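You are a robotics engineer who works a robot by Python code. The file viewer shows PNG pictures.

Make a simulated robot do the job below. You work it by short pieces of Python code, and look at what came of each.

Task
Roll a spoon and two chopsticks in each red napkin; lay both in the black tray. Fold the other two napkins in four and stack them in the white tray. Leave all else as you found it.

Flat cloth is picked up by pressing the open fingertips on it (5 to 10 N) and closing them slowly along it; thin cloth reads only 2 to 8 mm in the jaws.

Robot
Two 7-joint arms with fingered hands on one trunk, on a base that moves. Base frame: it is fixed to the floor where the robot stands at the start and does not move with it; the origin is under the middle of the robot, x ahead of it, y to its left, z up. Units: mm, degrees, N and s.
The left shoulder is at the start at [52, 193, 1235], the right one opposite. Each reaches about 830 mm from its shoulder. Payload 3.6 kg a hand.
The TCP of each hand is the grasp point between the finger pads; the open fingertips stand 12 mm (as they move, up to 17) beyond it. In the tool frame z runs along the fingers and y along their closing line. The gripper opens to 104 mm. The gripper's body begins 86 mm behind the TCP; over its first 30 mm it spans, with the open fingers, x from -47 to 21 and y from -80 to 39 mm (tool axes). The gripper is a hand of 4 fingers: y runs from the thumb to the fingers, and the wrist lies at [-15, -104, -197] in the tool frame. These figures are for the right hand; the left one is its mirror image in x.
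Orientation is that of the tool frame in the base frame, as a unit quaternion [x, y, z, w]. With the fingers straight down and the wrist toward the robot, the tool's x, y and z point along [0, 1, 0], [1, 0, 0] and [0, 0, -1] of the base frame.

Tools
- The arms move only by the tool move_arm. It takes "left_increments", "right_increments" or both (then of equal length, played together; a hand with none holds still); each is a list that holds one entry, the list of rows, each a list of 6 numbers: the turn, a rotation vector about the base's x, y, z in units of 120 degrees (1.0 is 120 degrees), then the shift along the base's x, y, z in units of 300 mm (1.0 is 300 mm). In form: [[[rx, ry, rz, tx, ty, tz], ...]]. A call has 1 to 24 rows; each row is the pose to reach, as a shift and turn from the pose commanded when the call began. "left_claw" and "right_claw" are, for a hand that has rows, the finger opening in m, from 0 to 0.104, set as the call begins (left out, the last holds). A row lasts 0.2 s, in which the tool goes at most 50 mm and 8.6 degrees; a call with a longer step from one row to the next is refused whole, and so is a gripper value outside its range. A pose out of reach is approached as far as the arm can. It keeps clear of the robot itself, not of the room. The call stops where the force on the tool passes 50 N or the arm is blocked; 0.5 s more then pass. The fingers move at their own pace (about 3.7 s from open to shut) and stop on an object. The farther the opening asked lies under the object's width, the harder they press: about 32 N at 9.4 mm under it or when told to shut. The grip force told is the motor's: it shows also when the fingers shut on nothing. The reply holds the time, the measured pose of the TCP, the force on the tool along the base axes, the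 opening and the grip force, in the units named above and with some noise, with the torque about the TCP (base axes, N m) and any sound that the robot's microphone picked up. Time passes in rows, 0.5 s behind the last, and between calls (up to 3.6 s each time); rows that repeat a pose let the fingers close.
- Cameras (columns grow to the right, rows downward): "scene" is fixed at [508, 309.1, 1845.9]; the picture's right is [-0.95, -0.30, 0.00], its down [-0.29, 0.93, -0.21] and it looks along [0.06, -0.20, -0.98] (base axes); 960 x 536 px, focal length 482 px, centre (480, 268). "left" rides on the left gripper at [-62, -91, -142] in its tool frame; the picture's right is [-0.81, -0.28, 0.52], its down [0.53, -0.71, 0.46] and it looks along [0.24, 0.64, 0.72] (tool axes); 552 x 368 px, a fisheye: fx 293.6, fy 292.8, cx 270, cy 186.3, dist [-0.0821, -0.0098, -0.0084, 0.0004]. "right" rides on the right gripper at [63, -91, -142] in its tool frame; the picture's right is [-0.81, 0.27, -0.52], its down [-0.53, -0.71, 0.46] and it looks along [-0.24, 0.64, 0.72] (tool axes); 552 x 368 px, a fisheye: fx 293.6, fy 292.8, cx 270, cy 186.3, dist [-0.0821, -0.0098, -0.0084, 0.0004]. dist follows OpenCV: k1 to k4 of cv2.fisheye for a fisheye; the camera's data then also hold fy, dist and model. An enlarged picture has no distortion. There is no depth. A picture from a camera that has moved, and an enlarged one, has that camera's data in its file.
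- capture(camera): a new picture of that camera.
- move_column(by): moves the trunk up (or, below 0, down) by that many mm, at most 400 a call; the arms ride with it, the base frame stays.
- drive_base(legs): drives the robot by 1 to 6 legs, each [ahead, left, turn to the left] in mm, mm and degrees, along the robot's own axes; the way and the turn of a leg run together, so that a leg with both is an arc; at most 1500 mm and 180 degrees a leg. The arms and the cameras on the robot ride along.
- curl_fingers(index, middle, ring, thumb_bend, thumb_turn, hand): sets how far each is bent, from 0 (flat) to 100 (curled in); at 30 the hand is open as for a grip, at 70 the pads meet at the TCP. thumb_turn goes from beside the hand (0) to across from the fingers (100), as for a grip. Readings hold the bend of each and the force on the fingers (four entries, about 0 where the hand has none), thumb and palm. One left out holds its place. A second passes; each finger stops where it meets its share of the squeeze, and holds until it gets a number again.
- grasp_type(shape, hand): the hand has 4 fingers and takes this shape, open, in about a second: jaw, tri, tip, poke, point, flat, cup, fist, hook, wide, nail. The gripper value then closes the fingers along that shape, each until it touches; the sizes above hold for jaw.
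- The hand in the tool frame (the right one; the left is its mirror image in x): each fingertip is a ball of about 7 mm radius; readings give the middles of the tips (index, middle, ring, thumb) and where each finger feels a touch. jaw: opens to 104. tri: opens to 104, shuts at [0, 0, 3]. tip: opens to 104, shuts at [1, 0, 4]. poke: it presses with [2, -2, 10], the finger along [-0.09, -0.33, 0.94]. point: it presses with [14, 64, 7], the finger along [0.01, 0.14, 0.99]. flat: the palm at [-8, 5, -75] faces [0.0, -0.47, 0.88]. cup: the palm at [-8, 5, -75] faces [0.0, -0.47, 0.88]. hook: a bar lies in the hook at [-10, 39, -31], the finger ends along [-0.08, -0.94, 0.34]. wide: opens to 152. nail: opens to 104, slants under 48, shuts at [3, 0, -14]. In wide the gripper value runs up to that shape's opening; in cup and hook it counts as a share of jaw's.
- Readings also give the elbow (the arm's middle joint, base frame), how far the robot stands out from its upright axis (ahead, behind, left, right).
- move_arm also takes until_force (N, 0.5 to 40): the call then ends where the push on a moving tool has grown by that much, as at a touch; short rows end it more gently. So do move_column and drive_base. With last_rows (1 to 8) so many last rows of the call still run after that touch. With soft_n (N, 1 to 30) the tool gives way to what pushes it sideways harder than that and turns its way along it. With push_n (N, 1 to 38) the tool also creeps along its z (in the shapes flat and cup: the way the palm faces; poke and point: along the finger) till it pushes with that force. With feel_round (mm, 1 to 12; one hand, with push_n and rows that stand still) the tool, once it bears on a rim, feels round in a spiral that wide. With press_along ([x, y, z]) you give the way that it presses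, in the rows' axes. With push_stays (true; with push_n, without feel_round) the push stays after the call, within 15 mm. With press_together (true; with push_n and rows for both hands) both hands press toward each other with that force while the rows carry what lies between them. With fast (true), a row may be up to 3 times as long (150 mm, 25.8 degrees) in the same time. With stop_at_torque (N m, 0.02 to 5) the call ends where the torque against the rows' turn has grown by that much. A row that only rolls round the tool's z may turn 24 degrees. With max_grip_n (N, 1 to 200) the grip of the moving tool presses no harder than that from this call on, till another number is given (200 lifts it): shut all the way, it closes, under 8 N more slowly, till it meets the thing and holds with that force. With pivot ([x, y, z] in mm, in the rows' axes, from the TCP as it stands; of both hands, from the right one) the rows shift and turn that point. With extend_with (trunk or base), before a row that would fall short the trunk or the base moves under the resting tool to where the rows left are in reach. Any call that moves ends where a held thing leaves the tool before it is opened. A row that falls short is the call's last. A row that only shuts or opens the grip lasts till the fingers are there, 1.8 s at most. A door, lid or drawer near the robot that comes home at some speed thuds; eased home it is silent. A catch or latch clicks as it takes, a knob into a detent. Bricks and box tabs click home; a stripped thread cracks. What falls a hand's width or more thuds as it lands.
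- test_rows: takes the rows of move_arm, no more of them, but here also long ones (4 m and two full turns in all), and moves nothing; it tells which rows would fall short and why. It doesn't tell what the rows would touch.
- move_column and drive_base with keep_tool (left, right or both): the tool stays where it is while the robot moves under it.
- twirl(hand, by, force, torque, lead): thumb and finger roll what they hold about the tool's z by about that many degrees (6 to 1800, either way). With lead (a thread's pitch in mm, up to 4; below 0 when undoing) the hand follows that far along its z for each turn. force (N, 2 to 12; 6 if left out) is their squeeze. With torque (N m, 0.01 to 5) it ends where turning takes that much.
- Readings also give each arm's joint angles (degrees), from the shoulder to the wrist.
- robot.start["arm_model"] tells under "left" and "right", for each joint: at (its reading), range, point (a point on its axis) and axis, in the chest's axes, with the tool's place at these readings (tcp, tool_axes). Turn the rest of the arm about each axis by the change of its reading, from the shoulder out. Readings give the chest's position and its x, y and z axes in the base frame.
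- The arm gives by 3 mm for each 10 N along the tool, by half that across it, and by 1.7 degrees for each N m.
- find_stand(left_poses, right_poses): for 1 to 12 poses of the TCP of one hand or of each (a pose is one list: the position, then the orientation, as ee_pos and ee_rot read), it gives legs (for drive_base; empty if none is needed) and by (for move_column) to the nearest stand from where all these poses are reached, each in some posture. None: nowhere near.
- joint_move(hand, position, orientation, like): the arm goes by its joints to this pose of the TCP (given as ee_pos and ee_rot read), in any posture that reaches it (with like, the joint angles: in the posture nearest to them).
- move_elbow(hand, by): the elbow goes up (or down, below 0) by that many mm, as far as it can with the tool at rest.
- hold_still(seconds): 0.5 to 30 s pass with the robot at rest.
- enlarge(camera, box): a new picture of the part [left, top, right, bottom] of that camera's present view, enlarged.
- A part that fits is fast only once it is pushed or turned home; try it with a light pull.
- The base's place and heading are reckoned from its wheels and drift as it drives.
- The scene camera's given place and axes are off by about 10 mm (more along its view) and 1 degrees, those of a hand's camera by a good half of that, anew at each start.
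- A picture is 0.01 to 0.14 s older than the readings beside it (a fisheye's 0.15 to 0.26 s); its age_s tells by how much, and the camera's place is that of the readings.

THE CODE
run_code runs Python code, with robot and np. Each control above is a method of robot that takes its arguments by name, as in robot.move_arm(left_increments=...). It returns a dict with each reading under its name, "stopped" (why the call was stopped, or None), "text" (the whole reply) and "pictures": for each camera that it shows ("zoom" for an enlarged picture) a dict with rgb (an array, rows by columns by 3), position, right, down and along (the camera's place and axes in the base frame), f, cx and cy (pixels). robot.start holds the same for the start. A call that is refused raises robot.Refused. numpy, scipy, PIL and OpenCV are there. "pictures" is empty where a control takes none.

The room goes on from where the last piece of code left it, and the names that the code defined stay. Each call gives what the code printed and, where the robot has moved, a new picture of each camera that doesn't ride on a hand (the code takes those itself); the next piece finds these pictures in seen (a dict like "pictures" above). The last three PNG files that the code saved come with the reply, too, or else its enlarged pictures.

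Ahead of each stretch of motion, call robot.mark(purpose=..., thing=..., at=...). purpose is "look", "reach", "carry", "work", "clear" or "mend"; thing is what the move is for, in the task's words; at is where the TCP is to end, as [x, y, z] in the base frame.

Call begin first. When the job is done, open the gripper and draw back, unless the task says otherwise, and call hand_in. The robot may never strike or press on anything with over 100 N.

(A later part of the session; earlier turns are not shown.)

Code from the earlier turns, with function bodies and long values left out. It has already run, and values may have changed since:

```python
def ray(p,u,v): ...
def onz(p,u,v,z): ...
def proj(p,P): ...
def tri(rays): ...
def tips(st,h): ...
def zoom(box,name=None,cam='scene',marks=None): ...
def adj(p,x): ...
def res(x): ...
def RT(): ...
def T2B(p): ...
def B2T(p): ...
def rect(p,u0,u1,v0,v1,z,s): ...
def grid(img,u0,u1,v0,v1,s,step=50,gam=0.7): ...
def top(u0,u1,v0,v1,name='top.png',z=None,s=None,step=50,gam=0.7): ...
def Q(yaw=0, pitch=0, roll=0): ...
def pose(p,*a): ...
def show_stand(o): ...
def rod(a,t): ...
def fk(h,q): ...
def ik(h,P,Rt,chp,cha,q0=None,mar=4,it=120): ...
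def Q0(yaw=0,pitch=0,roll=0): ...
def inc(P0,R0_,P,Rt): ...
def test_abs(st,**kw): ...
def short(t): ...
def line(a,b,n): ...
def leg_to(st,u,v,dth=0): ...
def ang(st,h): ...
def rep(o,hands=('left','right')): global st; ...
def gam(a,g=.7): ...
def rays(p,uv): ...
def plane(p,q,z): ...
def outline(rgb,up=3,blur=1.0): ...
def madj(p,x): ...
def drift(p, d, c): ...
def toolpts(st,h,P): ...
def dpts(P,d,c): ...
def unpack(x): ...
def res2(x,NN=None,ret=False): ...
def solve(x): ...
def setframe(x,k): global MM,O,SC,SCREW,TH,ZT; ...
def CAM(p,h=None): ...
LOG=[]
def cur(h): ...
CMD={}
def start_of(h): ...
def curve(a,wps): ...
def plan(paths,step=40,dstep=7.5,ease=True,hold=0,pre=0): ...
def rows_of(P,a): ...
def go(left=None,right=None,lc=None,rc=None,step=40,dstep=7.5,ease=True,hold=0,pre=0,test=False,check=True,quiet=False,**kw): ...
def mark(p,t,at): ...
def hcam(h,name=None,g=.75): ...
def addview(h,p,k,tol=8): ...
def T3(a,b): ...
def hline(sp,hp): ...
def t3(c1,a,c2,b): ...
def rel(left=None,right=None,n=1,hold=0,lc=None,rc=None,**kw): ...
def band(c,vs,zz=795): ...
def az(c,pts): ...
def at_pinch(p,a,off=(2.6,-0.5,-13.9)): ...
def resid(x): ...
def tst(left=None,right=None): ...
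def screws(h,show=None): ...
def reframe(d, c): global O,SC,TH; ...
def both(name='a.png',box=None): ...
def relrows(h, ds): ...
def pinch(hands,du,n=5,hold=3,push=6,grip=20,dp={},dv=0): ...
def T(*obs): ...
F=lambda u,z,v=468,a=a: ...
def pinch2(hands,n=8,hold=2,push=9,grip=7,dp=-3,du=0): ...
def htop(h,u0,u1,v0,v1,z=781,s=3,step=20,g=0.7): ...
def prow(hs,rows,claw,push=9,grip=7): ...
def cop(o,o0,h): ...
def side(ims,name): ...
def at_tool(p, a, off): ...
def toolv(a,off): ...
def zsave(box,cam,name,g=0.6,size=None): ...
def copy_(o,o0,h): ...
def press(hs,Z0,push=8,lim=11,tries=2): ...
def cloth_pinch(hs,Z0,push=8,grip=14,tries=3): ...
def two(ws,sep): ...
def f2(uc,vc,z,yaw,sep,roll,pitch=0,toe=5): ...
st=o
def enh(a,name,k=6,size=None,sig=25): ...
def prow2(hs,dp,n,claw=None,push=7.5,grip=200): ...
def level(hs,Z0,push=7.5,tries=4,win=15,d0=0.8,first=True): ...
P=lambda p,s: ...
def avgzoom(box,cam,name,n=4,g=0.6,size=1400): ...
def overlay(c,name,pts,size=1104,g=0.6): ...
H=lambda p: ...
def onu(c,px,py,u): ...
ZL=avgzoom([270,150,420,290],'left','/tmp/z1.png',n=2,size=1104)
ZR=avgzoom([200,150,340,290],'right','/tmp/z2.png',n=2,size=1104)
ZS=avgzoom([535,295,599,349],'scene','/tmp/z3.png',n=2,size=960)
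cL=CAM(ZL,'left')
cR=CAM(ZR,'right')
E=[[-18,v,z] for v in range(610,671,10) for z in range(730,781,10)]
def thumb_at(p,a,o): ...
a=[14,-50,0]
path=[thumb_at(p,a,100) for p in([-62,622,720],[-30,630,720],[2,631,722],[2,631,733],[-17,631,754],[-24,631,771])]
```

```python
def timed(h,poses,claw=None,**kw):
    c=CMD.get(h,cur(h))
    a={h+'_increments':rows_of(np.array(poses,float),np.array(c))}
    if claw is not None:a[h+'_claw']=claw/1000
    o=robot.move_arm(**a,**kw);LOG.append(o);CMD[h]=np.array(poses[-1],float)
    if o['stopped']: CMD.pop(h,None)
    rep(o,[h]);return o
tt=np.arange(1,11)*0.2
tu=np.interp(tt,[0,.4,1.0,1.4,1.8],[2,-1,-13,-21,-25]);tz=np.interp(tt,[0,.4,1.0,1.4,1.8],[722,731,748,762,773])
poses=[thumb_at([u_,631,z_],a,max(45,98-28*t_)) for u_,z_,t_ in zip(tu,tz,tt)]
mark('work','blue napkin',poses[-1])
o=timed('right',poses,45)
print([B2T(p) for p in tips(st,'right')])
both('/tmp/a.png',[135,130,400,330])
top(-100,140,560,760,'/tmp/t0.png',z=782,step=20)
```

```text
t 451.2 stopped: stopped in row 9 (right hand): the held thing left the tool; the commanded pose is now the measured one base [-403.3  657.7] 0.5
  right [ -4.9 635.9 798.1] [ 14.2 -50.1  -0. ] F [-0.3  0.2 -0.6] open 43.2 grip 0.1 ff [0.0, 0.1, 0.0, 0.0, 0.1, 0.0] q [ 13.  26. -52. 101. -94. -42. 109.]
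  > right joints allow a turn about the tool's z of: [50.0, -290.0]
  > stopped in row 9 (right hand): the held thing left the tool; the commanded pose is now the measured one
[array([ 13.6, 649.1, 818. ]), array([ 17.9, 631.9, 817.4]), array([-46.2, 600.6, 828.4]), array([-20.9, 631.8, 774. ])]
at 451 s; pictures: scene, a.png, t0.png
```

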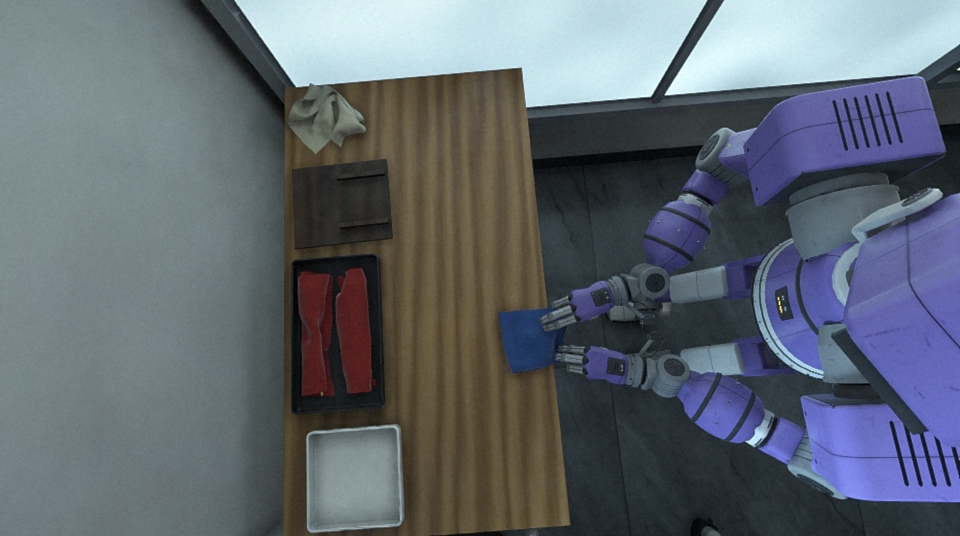

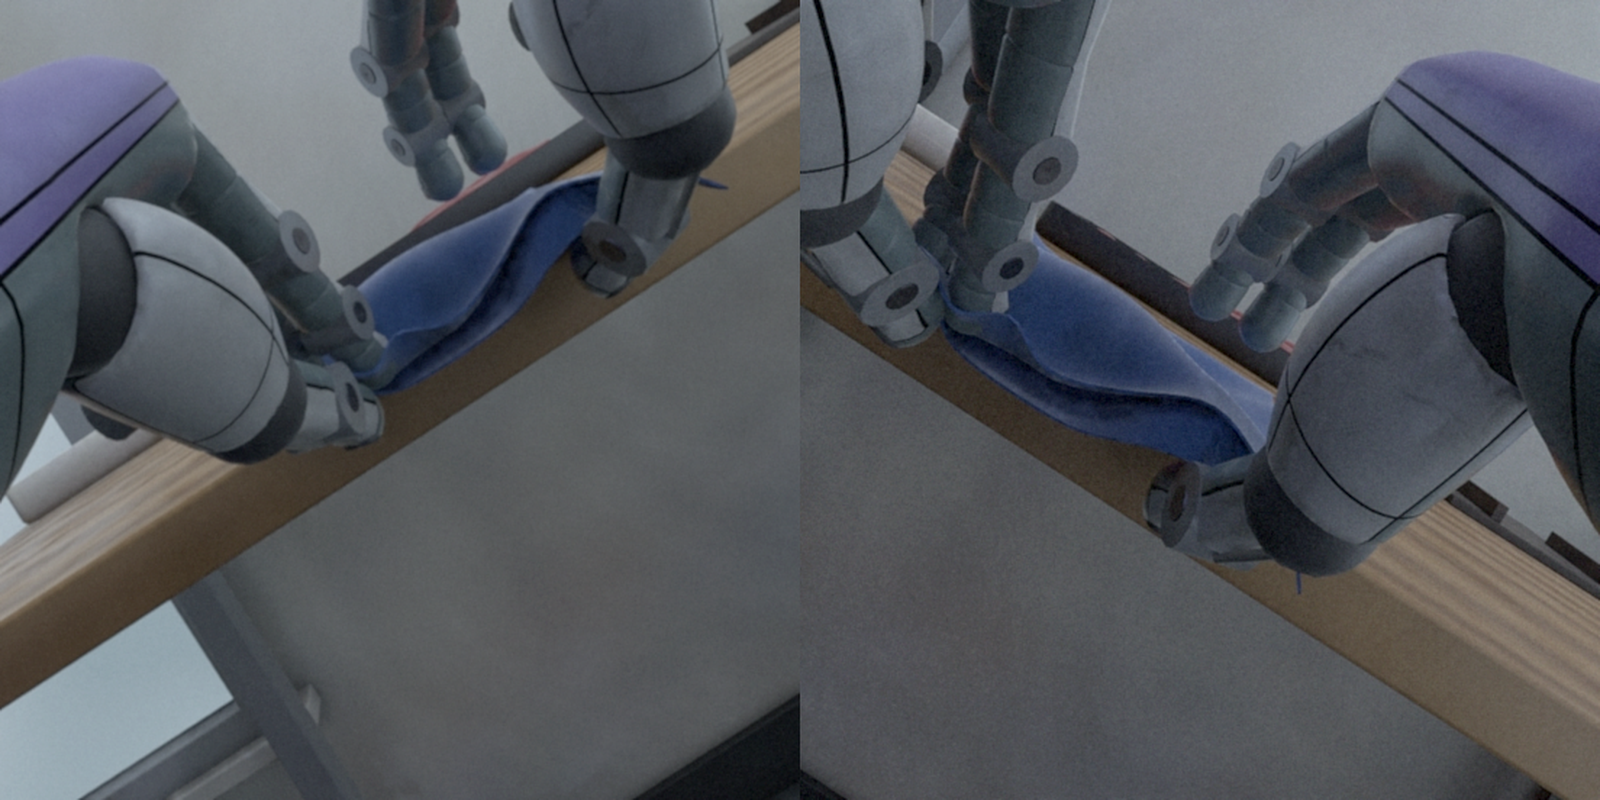

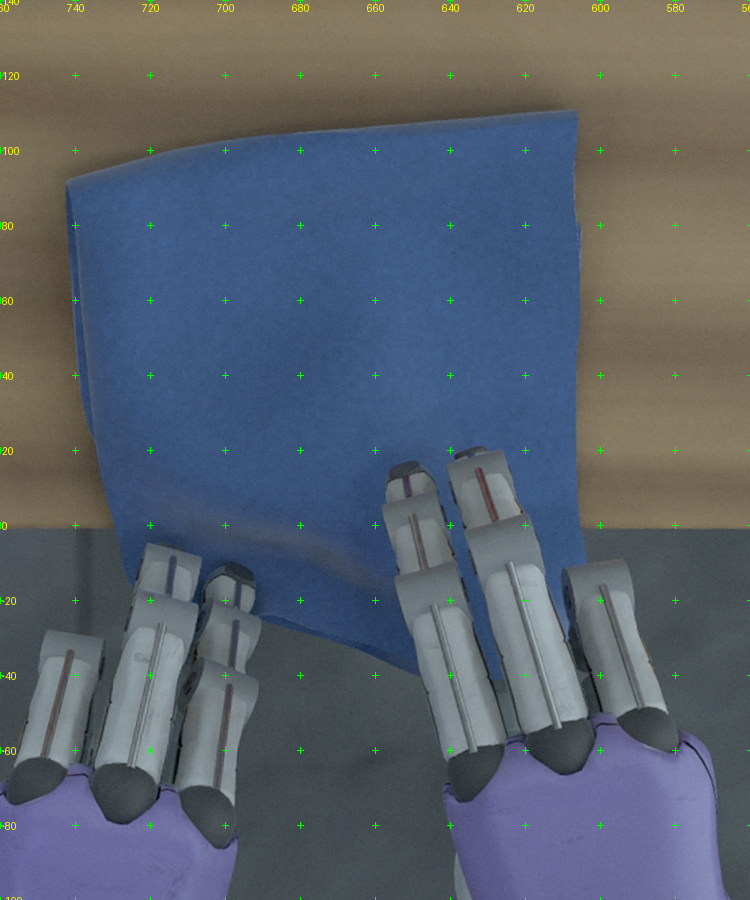

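```python
tt=np.arange(1,11)*0.2
poses=[thumb_at([np.interp(t_,[0,1.2],[-21,-31]),np.interp(t_,[0,1.2],[631.8,626]),775],a,max(0,43-28*t_)) for t_ in tt]
mark('work','blue napkin',poses[-1])
o=timed('right',poses,0,max_grip_n=12)
print([B2T(p) for p in tips(st,'right')],st['right_fingertips'],st['left_grip_force'],st['left_fingertips'])
both('/tmp/a.png',[135,130,400,330])
top(-100,140,560,760,'/tmp/t0.png',z=782,step=20)
```

```text
t 453.8 stopped: None base [-403.4  657.7] 0.5
  right [-27.8 626.7 783.2] [ 14.2 -50.1  -0.1] F [-0.4 -0.1  0.1] open 0.0 grip 11.1 ff [0.0, 0.0, 0.1, 0.1, 0.0, 0.0] q [ 11.  28. -54. 100. -98. -44. 114.]
  > right joints allow a turn about the tool's z of: [50.0, -280.0]
[array([-26.4, 637.6, 782.1]), array([-18.8, 620.7, 782. ]), array([-66.9, 591.2, 813.2]), array([-31.7, 626.2, 772.1])] [[10.2, 1.8, 3.8], [-8.0, 3.8, 6.4], [-24.9, -6.8, -54.9], [0.5, -11.0, 4.1]] 10.6 [[-9.3, 3.0, 4.0], [8.8, 3.5, 4.6], [26.2, -4.5, -65.7], [1.1, -8.3, 3.8]]
at 454 s; pictures: scene, a.png, t0.png
```

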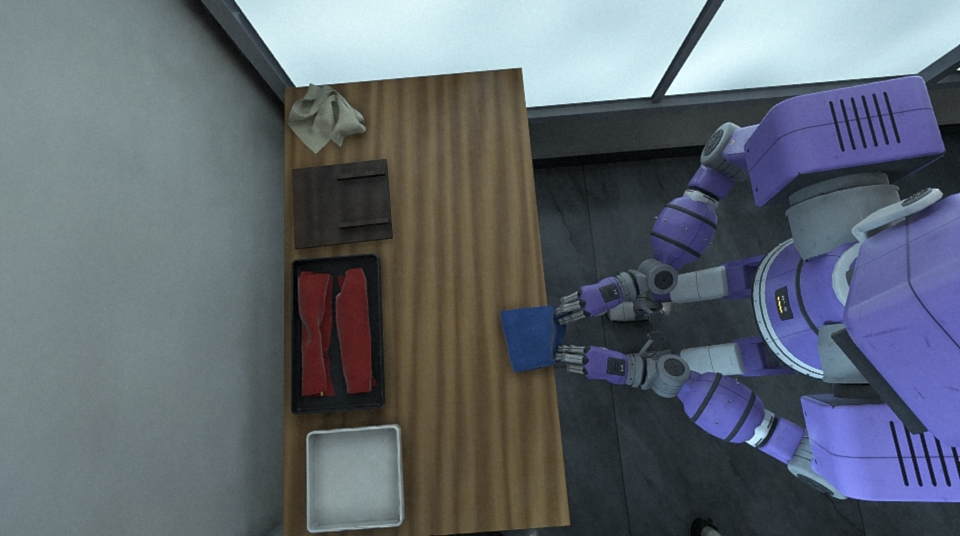

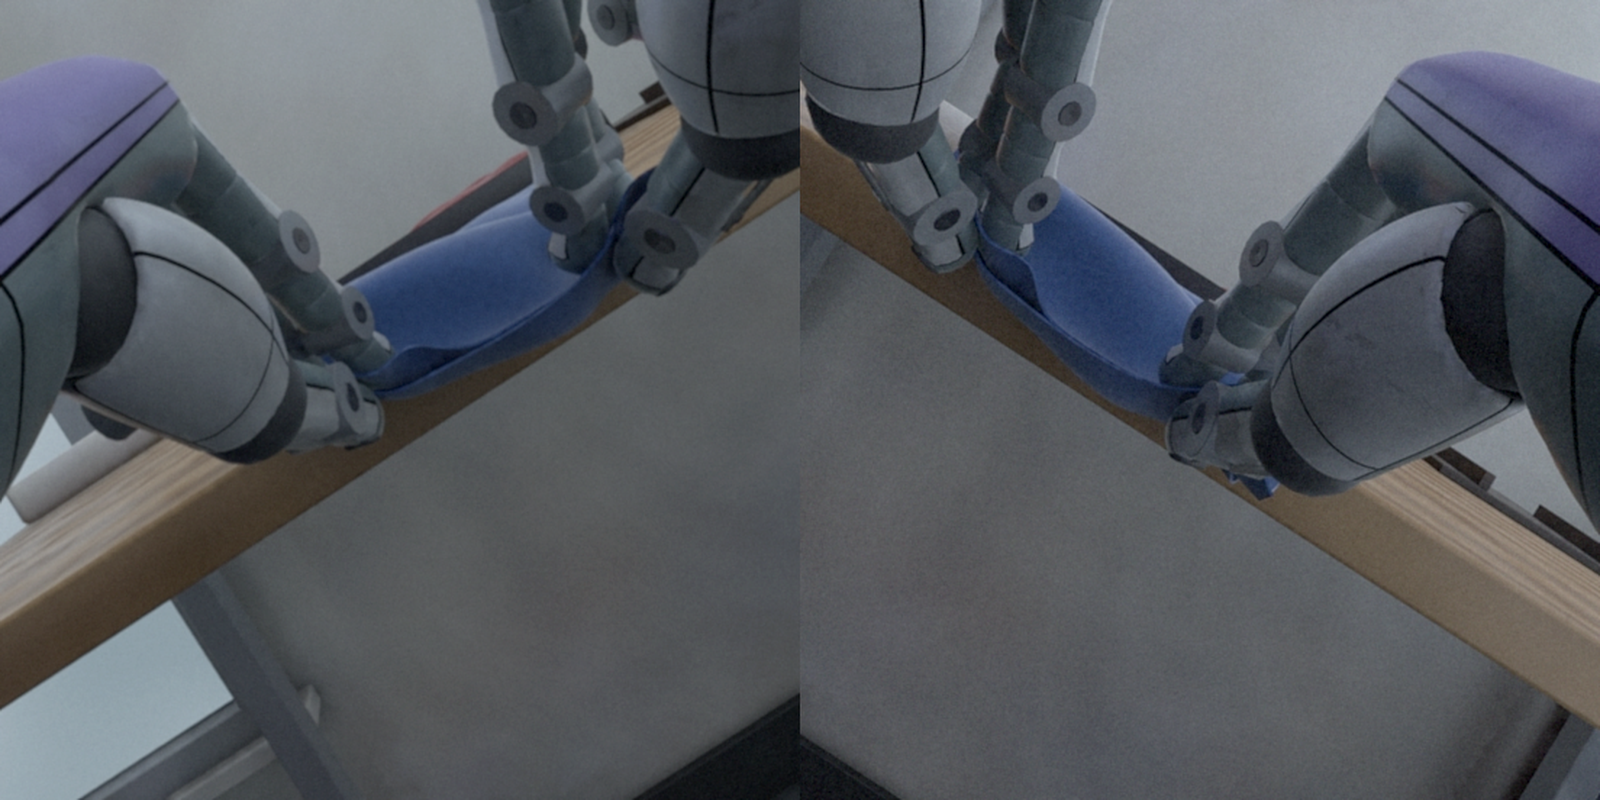

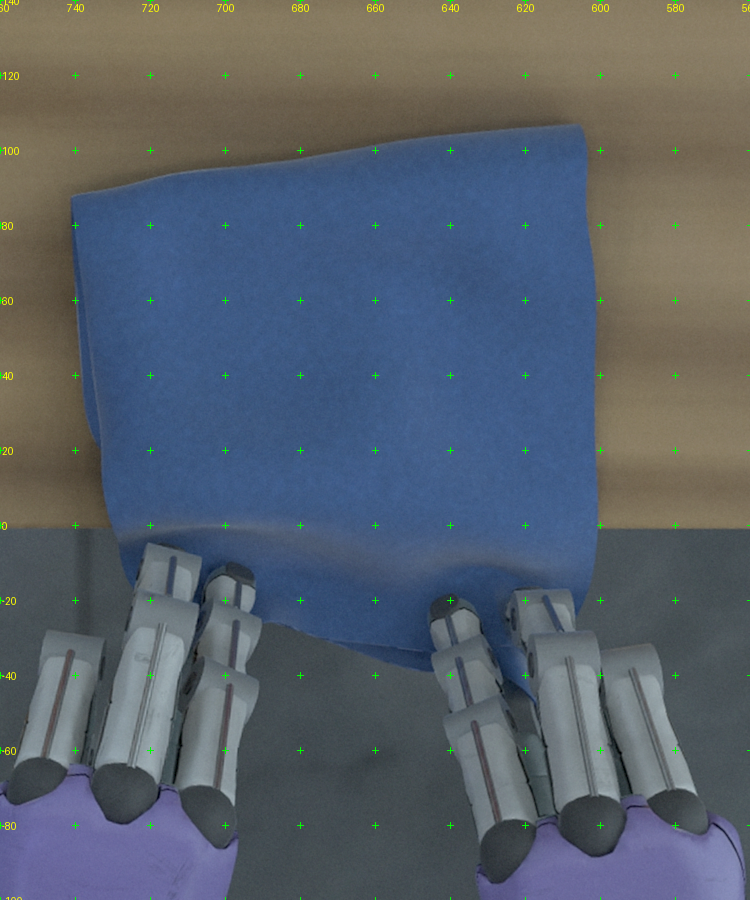

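```python
mark('carry','blue napkin',[150,626,1100])
W=[(-10,815,-49),(30,900,-46),(85,1010,-42),(150,1100,-40)]
Lw=[[u_+d,706.5,z_+e,-13.5,p_,0] for (u_,z_,p_),d,e in zip(W,[3,1,0,0],[1,0,0,0])]
Rw=[[u_-d,626,z_-e,13.5,p_,0] for (u_,z_,p_),d,e in zip(W,[3,1,0,0],[1,0,0,0])]
o=go(left=Lw,right=Rw,step=20,hold=2,max_grip_n=12)
both('/tmp/a.png')
zsave([430,270,590,400],'scene','/tmp/z.png')
```

```text
t 459.1 stopped: None base [-403.3  657.7] 0.5
  left [ 150.1  706.4 1099.9] [-13.6 -40.2   0. ] F [ 0.  -0.8 -0.9] open 0.0 grip 11.9 ff [0.1, 0.0, 0.0, 0.1, 0.0, 0.1] q [ 54.  21. -34. 127.   1. -71.  34.]
  right [ 150.1  625.9 1100.1] [ 13.5 -39.9   0. ] F [-0.6  0.2 -0.3] open 0.0 grip 11.9 ff [0.0, 0.1, 0.1, 0.0, 0.1, 0.1] q [ 58.  24. -40. 127.  -1. -73.  41.]
  > left joints allow a turn about the tool's z of: [270.0, -50.0]
  > right joints allow a turn about the tool's z of: [50.0, -290.0]
at 460 s; pictures: scene, a.png, z.png
```

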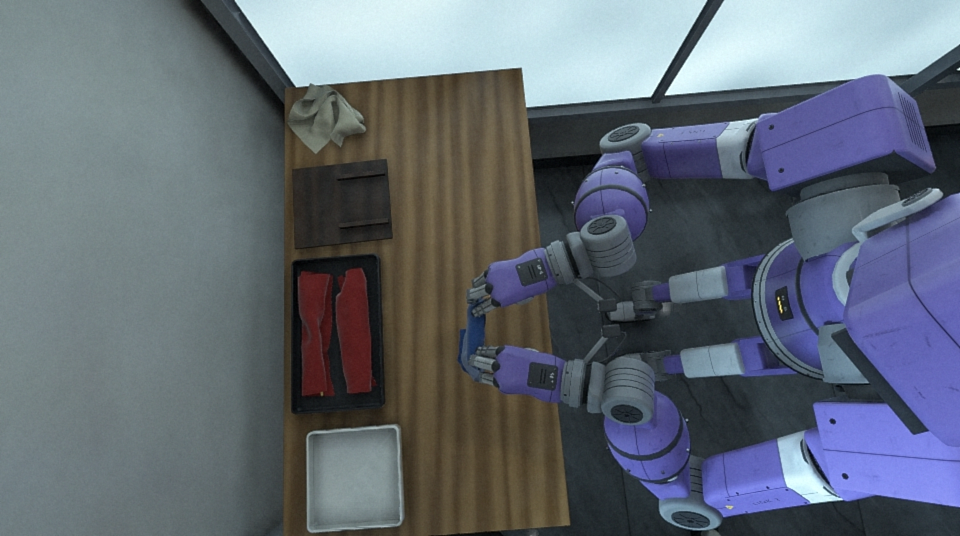

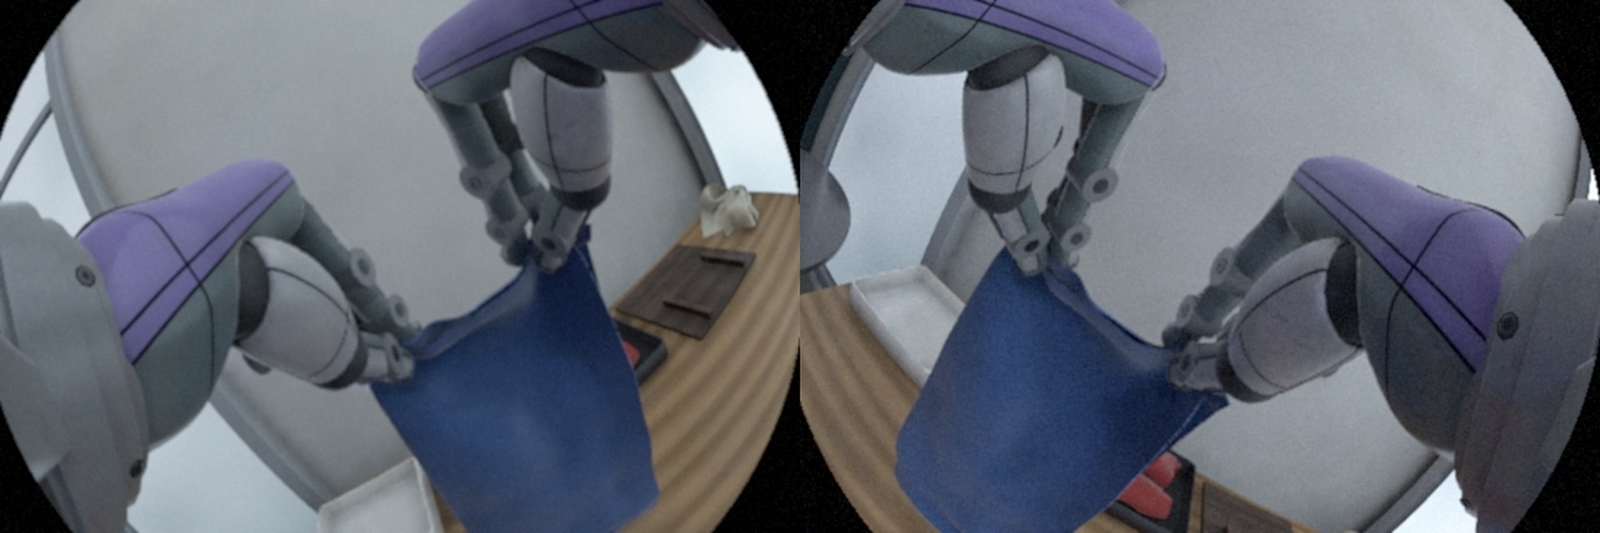

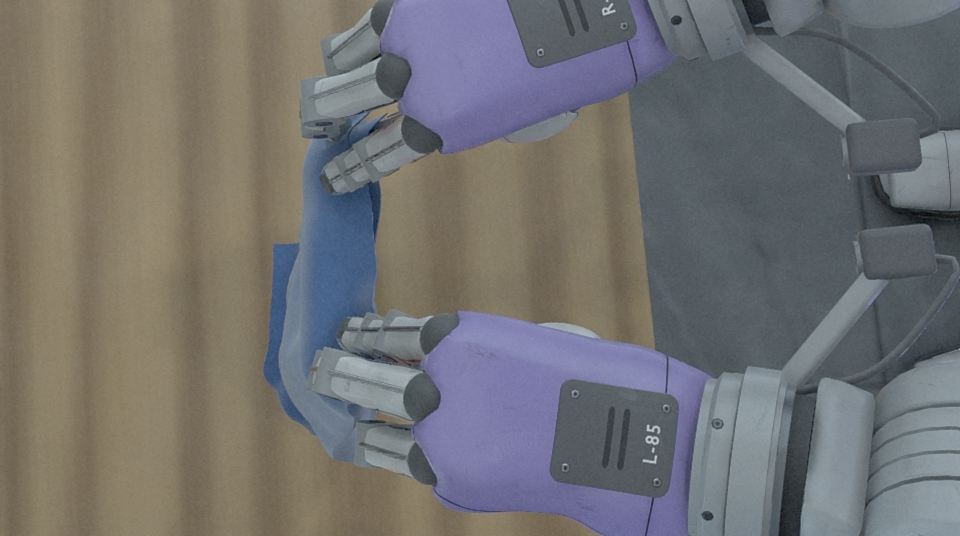

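```python
mark('carry','blue napkin',[349,816,1100])
o=robot.drive_base(legs=[leg_to(st,-206,850)]);rep(o);CMD.clear()
for h in('left','right'): screws(h)
zsave([290,360,450,536],'scene','/tmp/z.png')
both('/tmp/a.png')
```

```text
t 462.7 stopped: None base [-207.   843.9] -0.2
  left [ 347.1  884.1 1100. ] [-14.4 -40.2   0.2] F [-0.1 -0.7 -0.7] open 0.0 grip 12.3 ff [0.0, 0.0, 0.0, 0.0, 0.0, 0.1] q [ 54.  21. -34. 127.   1. -71.  34.]
  right [ 346.1  803.7 1100.2] [ 12.7 -39.9   0. ] F [-0.2 -0.2 -0.2] open 0.0 grip 11.8 ff [0.1, 0.1, 0.1, 0.0, 0.0, 0.0] q [ 58.  24. -40. 127.  -1. -73.  41.]
right seen - told [0.7 6.9 0. ] score 12.5 at [ 263.6  771.5 1188.1]
at 464 s; pictures: scene, z.png, a.png
```

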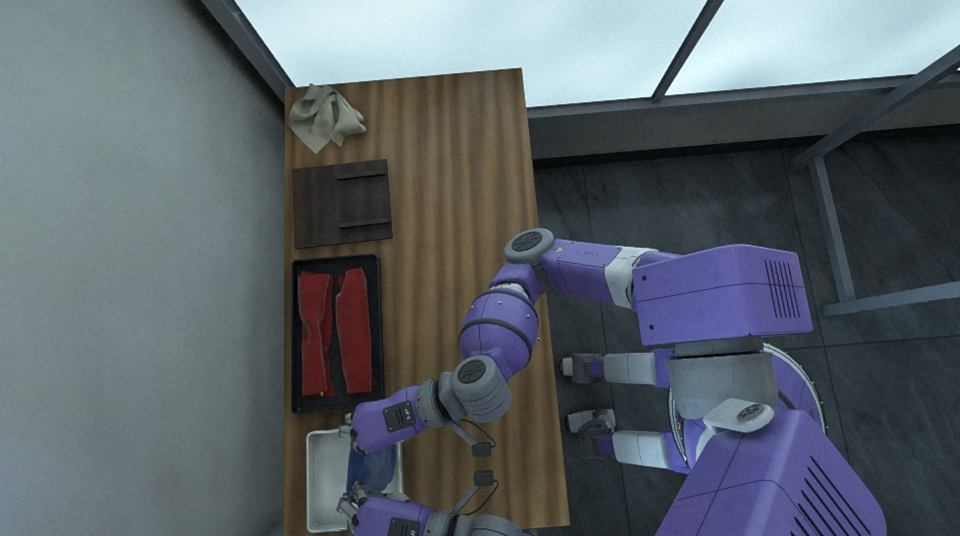

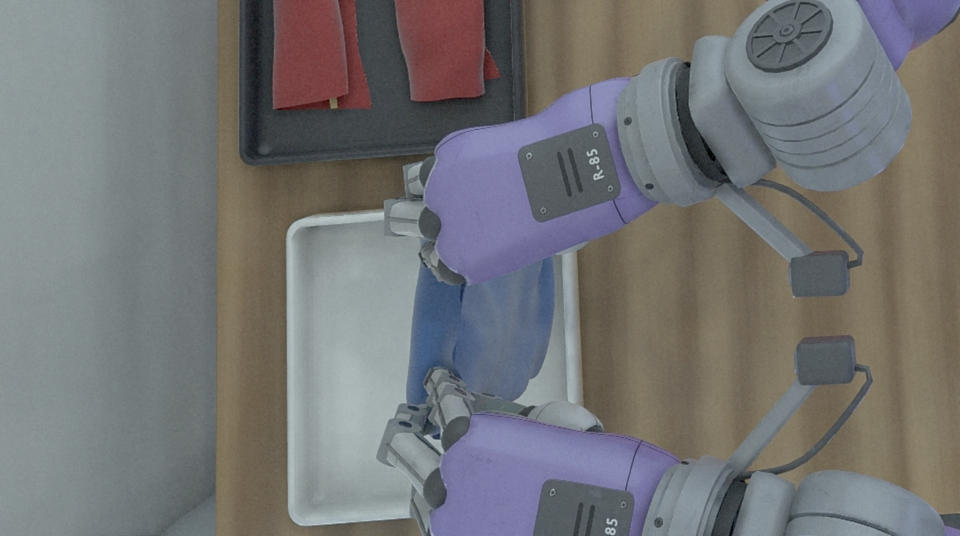

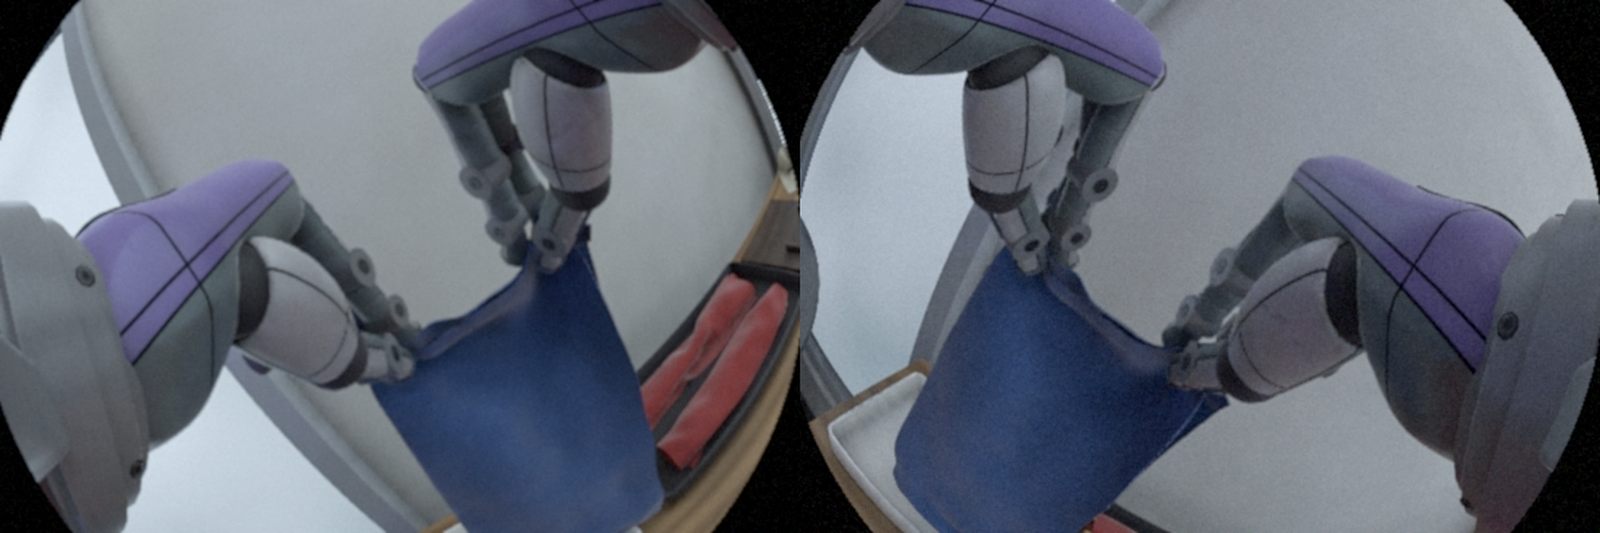

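```python
S=CAM(seen['scene'])
print(onu(S,393.7,455,345),onu(S,388,485,345))
mark('carry','blue napkin',[340,880,1100])
o=go(left=[[340,961,1100,-6,-10,-11]],right=[[340,880,1100,6,-10,11]],step=15,hold=3,max_grip_n=12)
both('/tmp/a.png')
ZL=zsave([270,200,490,368],'left','/tmp/z1.png',0.6,900)
zsave([290,400,450,536],'scene','/tmp/z.png')
```

```text
[345.  882.2 850.3] [345.  924.4 912. ]
t 465.7 stopped: None base [-206.6  844.2] -0.2
  left [ 340.   962.1 1099.6] [ -6. -10. -11.] F [ 0.  -0.2 -0.3] open 0.0 grip 12.0 ff [0.0, 0.0, 0.1, 0.0, 0.0, 0.1] q [ 66.  24. -19. 117.  34. -99.  33.]
  right [ 340.   881.5 1100.2] [  6.3 -10.2  10.7] F [-0.4 -0.2  0. ] open 0.0 grip 12.3 ff [0.0, 0.0, 0.0, 0.0, 0.0, 0.0] q [ 79.  11. -44. 108.  25. -98.  52.]
  > left joints allow a turn about the tool's z of: [200.0, -30.0]
  > right joints allow a turn about the tool's z of: [30.0, -160.0]
at 466 s; pictures: scene, a.png, z1.png, z.png
```

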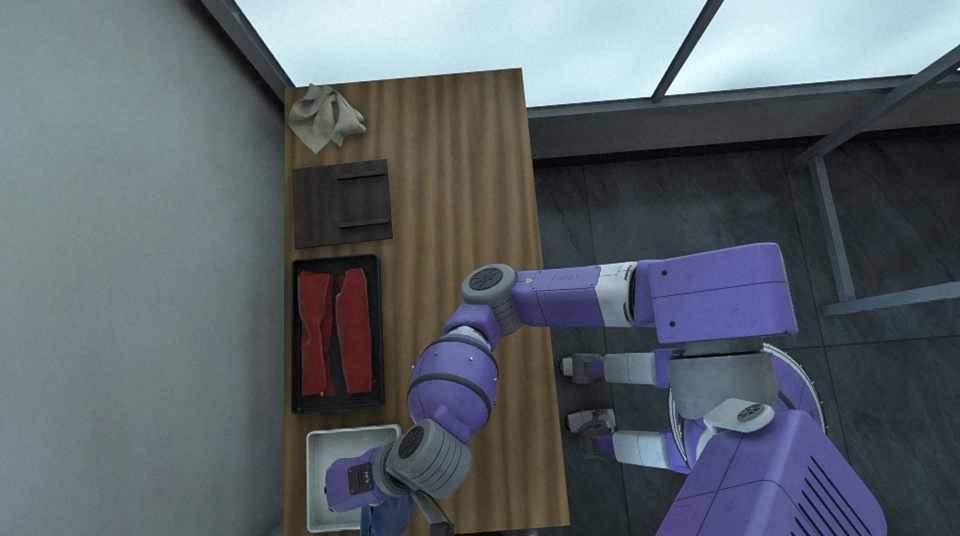

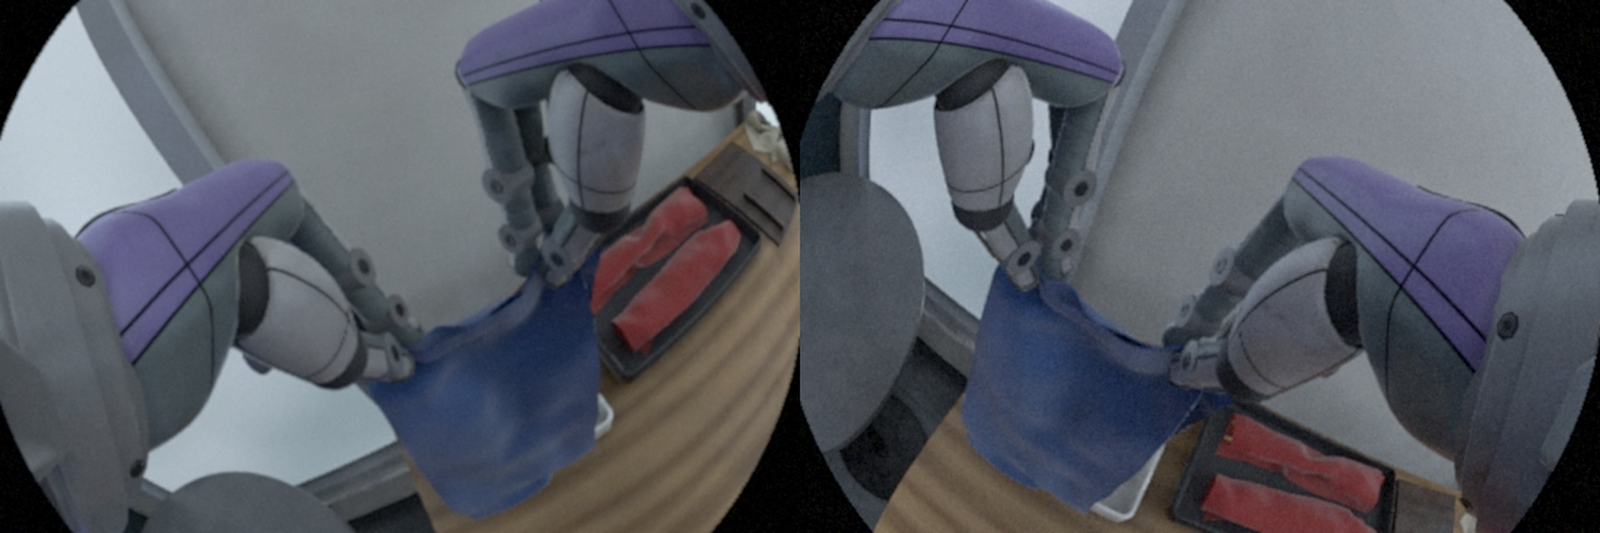

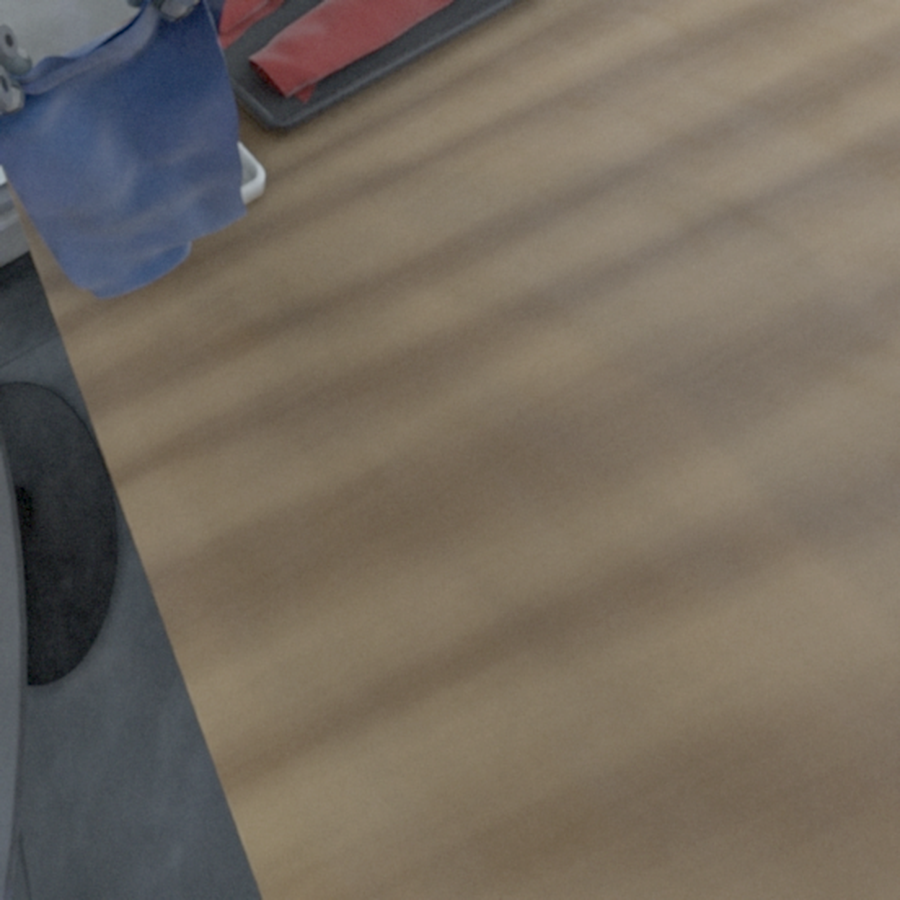

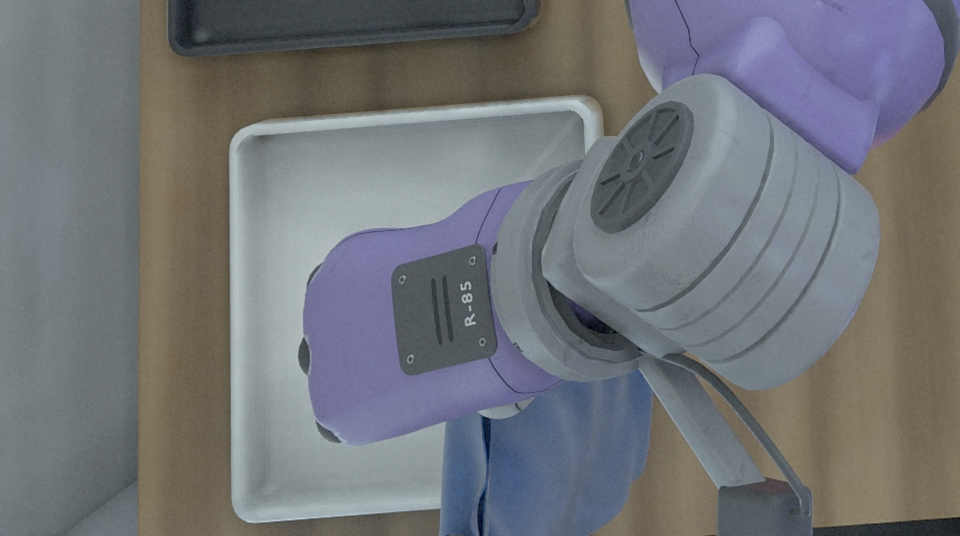

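```python
ZL=avgzoom([290,260,420,364],'left','/tmp/z1.png',n=3,size=1104)
ZR=avgzoom([105,255,240,364],'right','/tmp/z2.png',n=3,size=1104)
cL=CAM(ZL,'left');cR=CAM(ZR,'right')
E=[[340,v,z] for v in range(860,981,20) for z in range(830,1000,30)]
overlay(cL,'/tmp/z1.png',E,g=0.5);overlay(cR,'/tmp/z2.png',E,g=0.5)
```

```text
at 466 s; pictures: z1.png, z2.png
```

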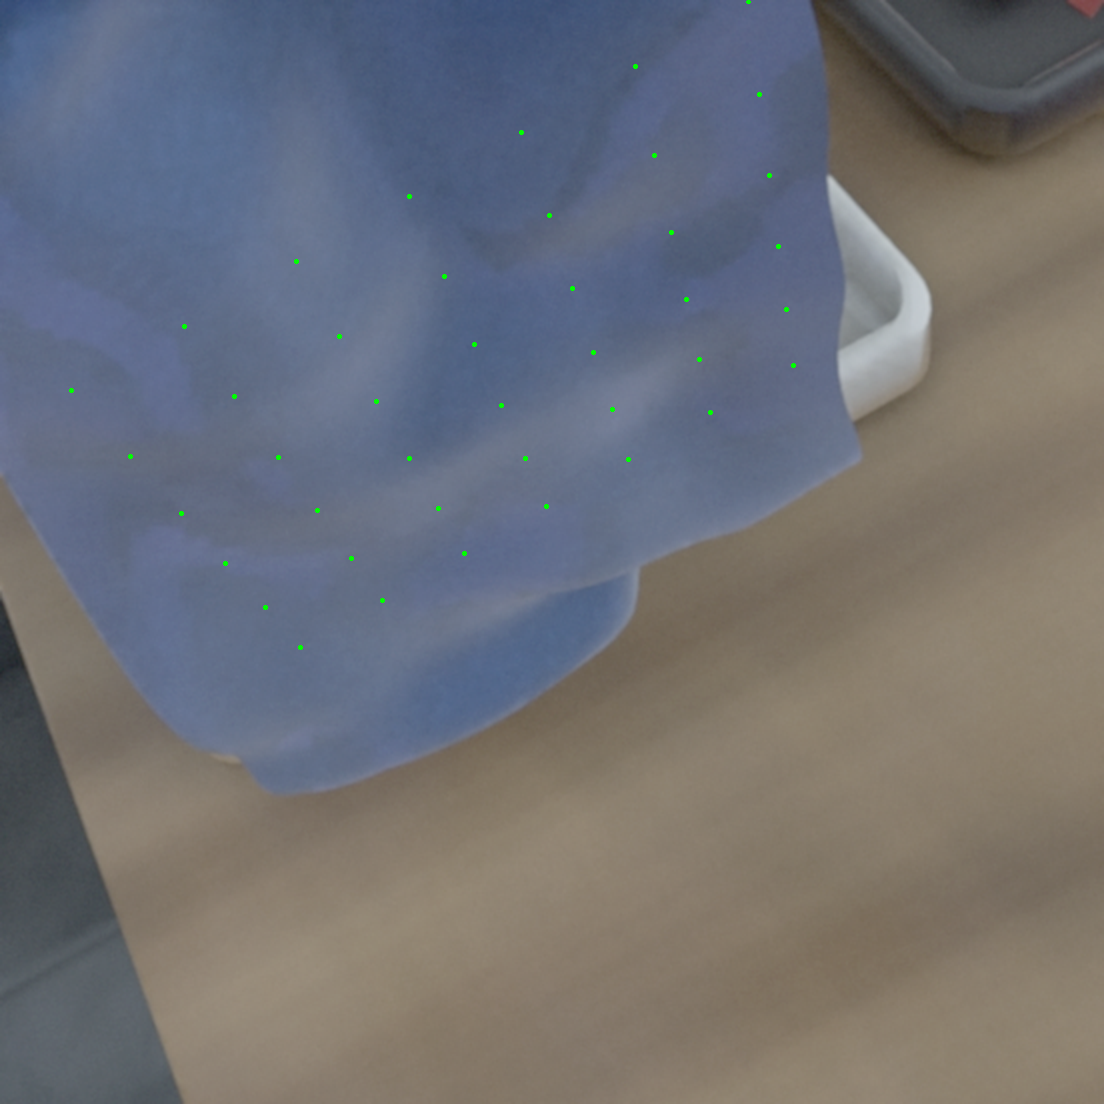

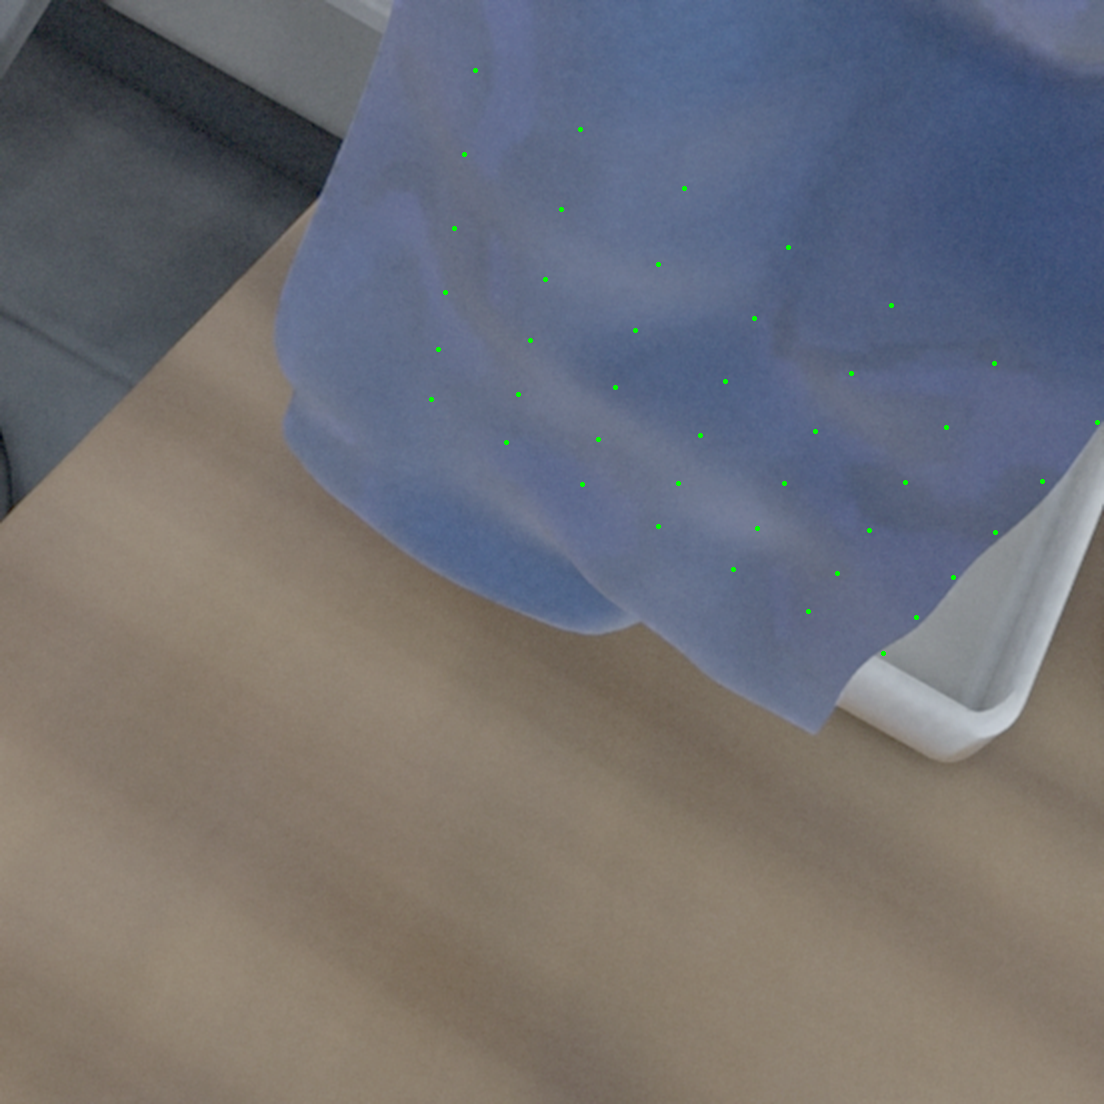

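```python
for nm,a_,b_ in(('corner',(862,458),(815,735)),('kink',(750,525),(715,680)),('lobeR',(630,622),(592,634)),('lobeL',(275,793),(285,435)),('sideL',(205,752),(277,350))):
    print(nm,t3(cL,H(a_),cR,H(b_)))
ZS=avgzoom([370,476,430,536],'scene','/tmp/z3.png',n=2,size=1200)
```

```text
corner (array([308.2, 870.3, 877.1]), [0.1, 0.1])
kink (array([310.1, 892.4, 868.4]), [0.2, 0.2])
lobeR (array([312.1, 919.2, 845.6]), [0.5, 0.5])
lobeL (array([313.5, 993.9, 857. ]), [0.4, 0.4])
sideL (array([315.6, 997.5, 891.7]), [0.8, 0.8])
at 466 s; pictures: z3.png
```

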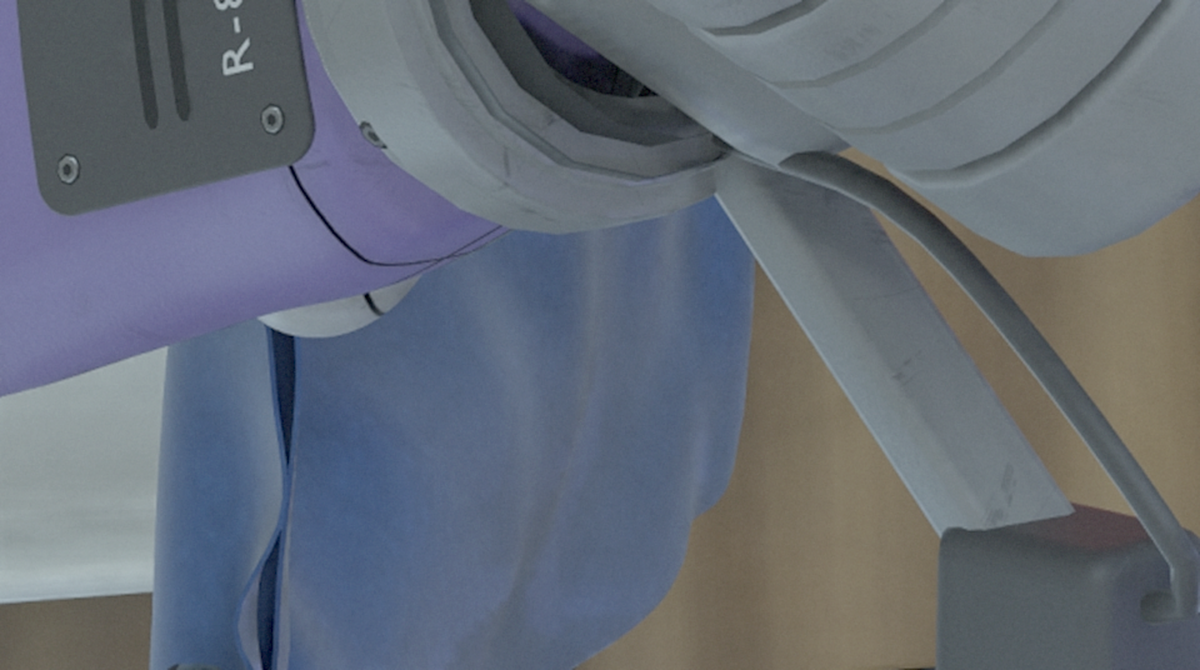

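```python
sc=536/130
for nm,(x_,y_) in dict(corner=(274,244),left=(264,375),fold=(330,460),bulge=(303,190)).items():
    px=510+(x_-480)/sc;py=335+(y_-268)/sc
    print(nm,[B2T(onz(S,px,py,z_)).round(0).tolist() for z_ in(840,880,1080)])
ZL=avgzoom([240,170,440,364],'left','/tmp/z1.png',n=3,size=1104,g=0.5)
ZR=avgzoom([100,170,310,364],'right','/tmp/z2.png',n=3,size=1104,g=0.5)
```

```text
corner [[195.0, 642.0, 840.0], [193.0, 645.0, 880.0], [181.0, 660.0, 1080.0]]
left [[205.0, 707.0, 840.0], [202.0, 708.0, 880.0], [188.0, 710.0, 1080.0]]
fold [[175.0, 752.0, 840.0], [173.0, 751.0, 880.0], [165.0, 745.0, 1080.0]]
bulge [[179.0, 615.0, 840.0], [177.0, 619.0, 880.0], [168.0, 640.0, 1080.0]]
at 466 s; pictures: z1.png, z2.png
```

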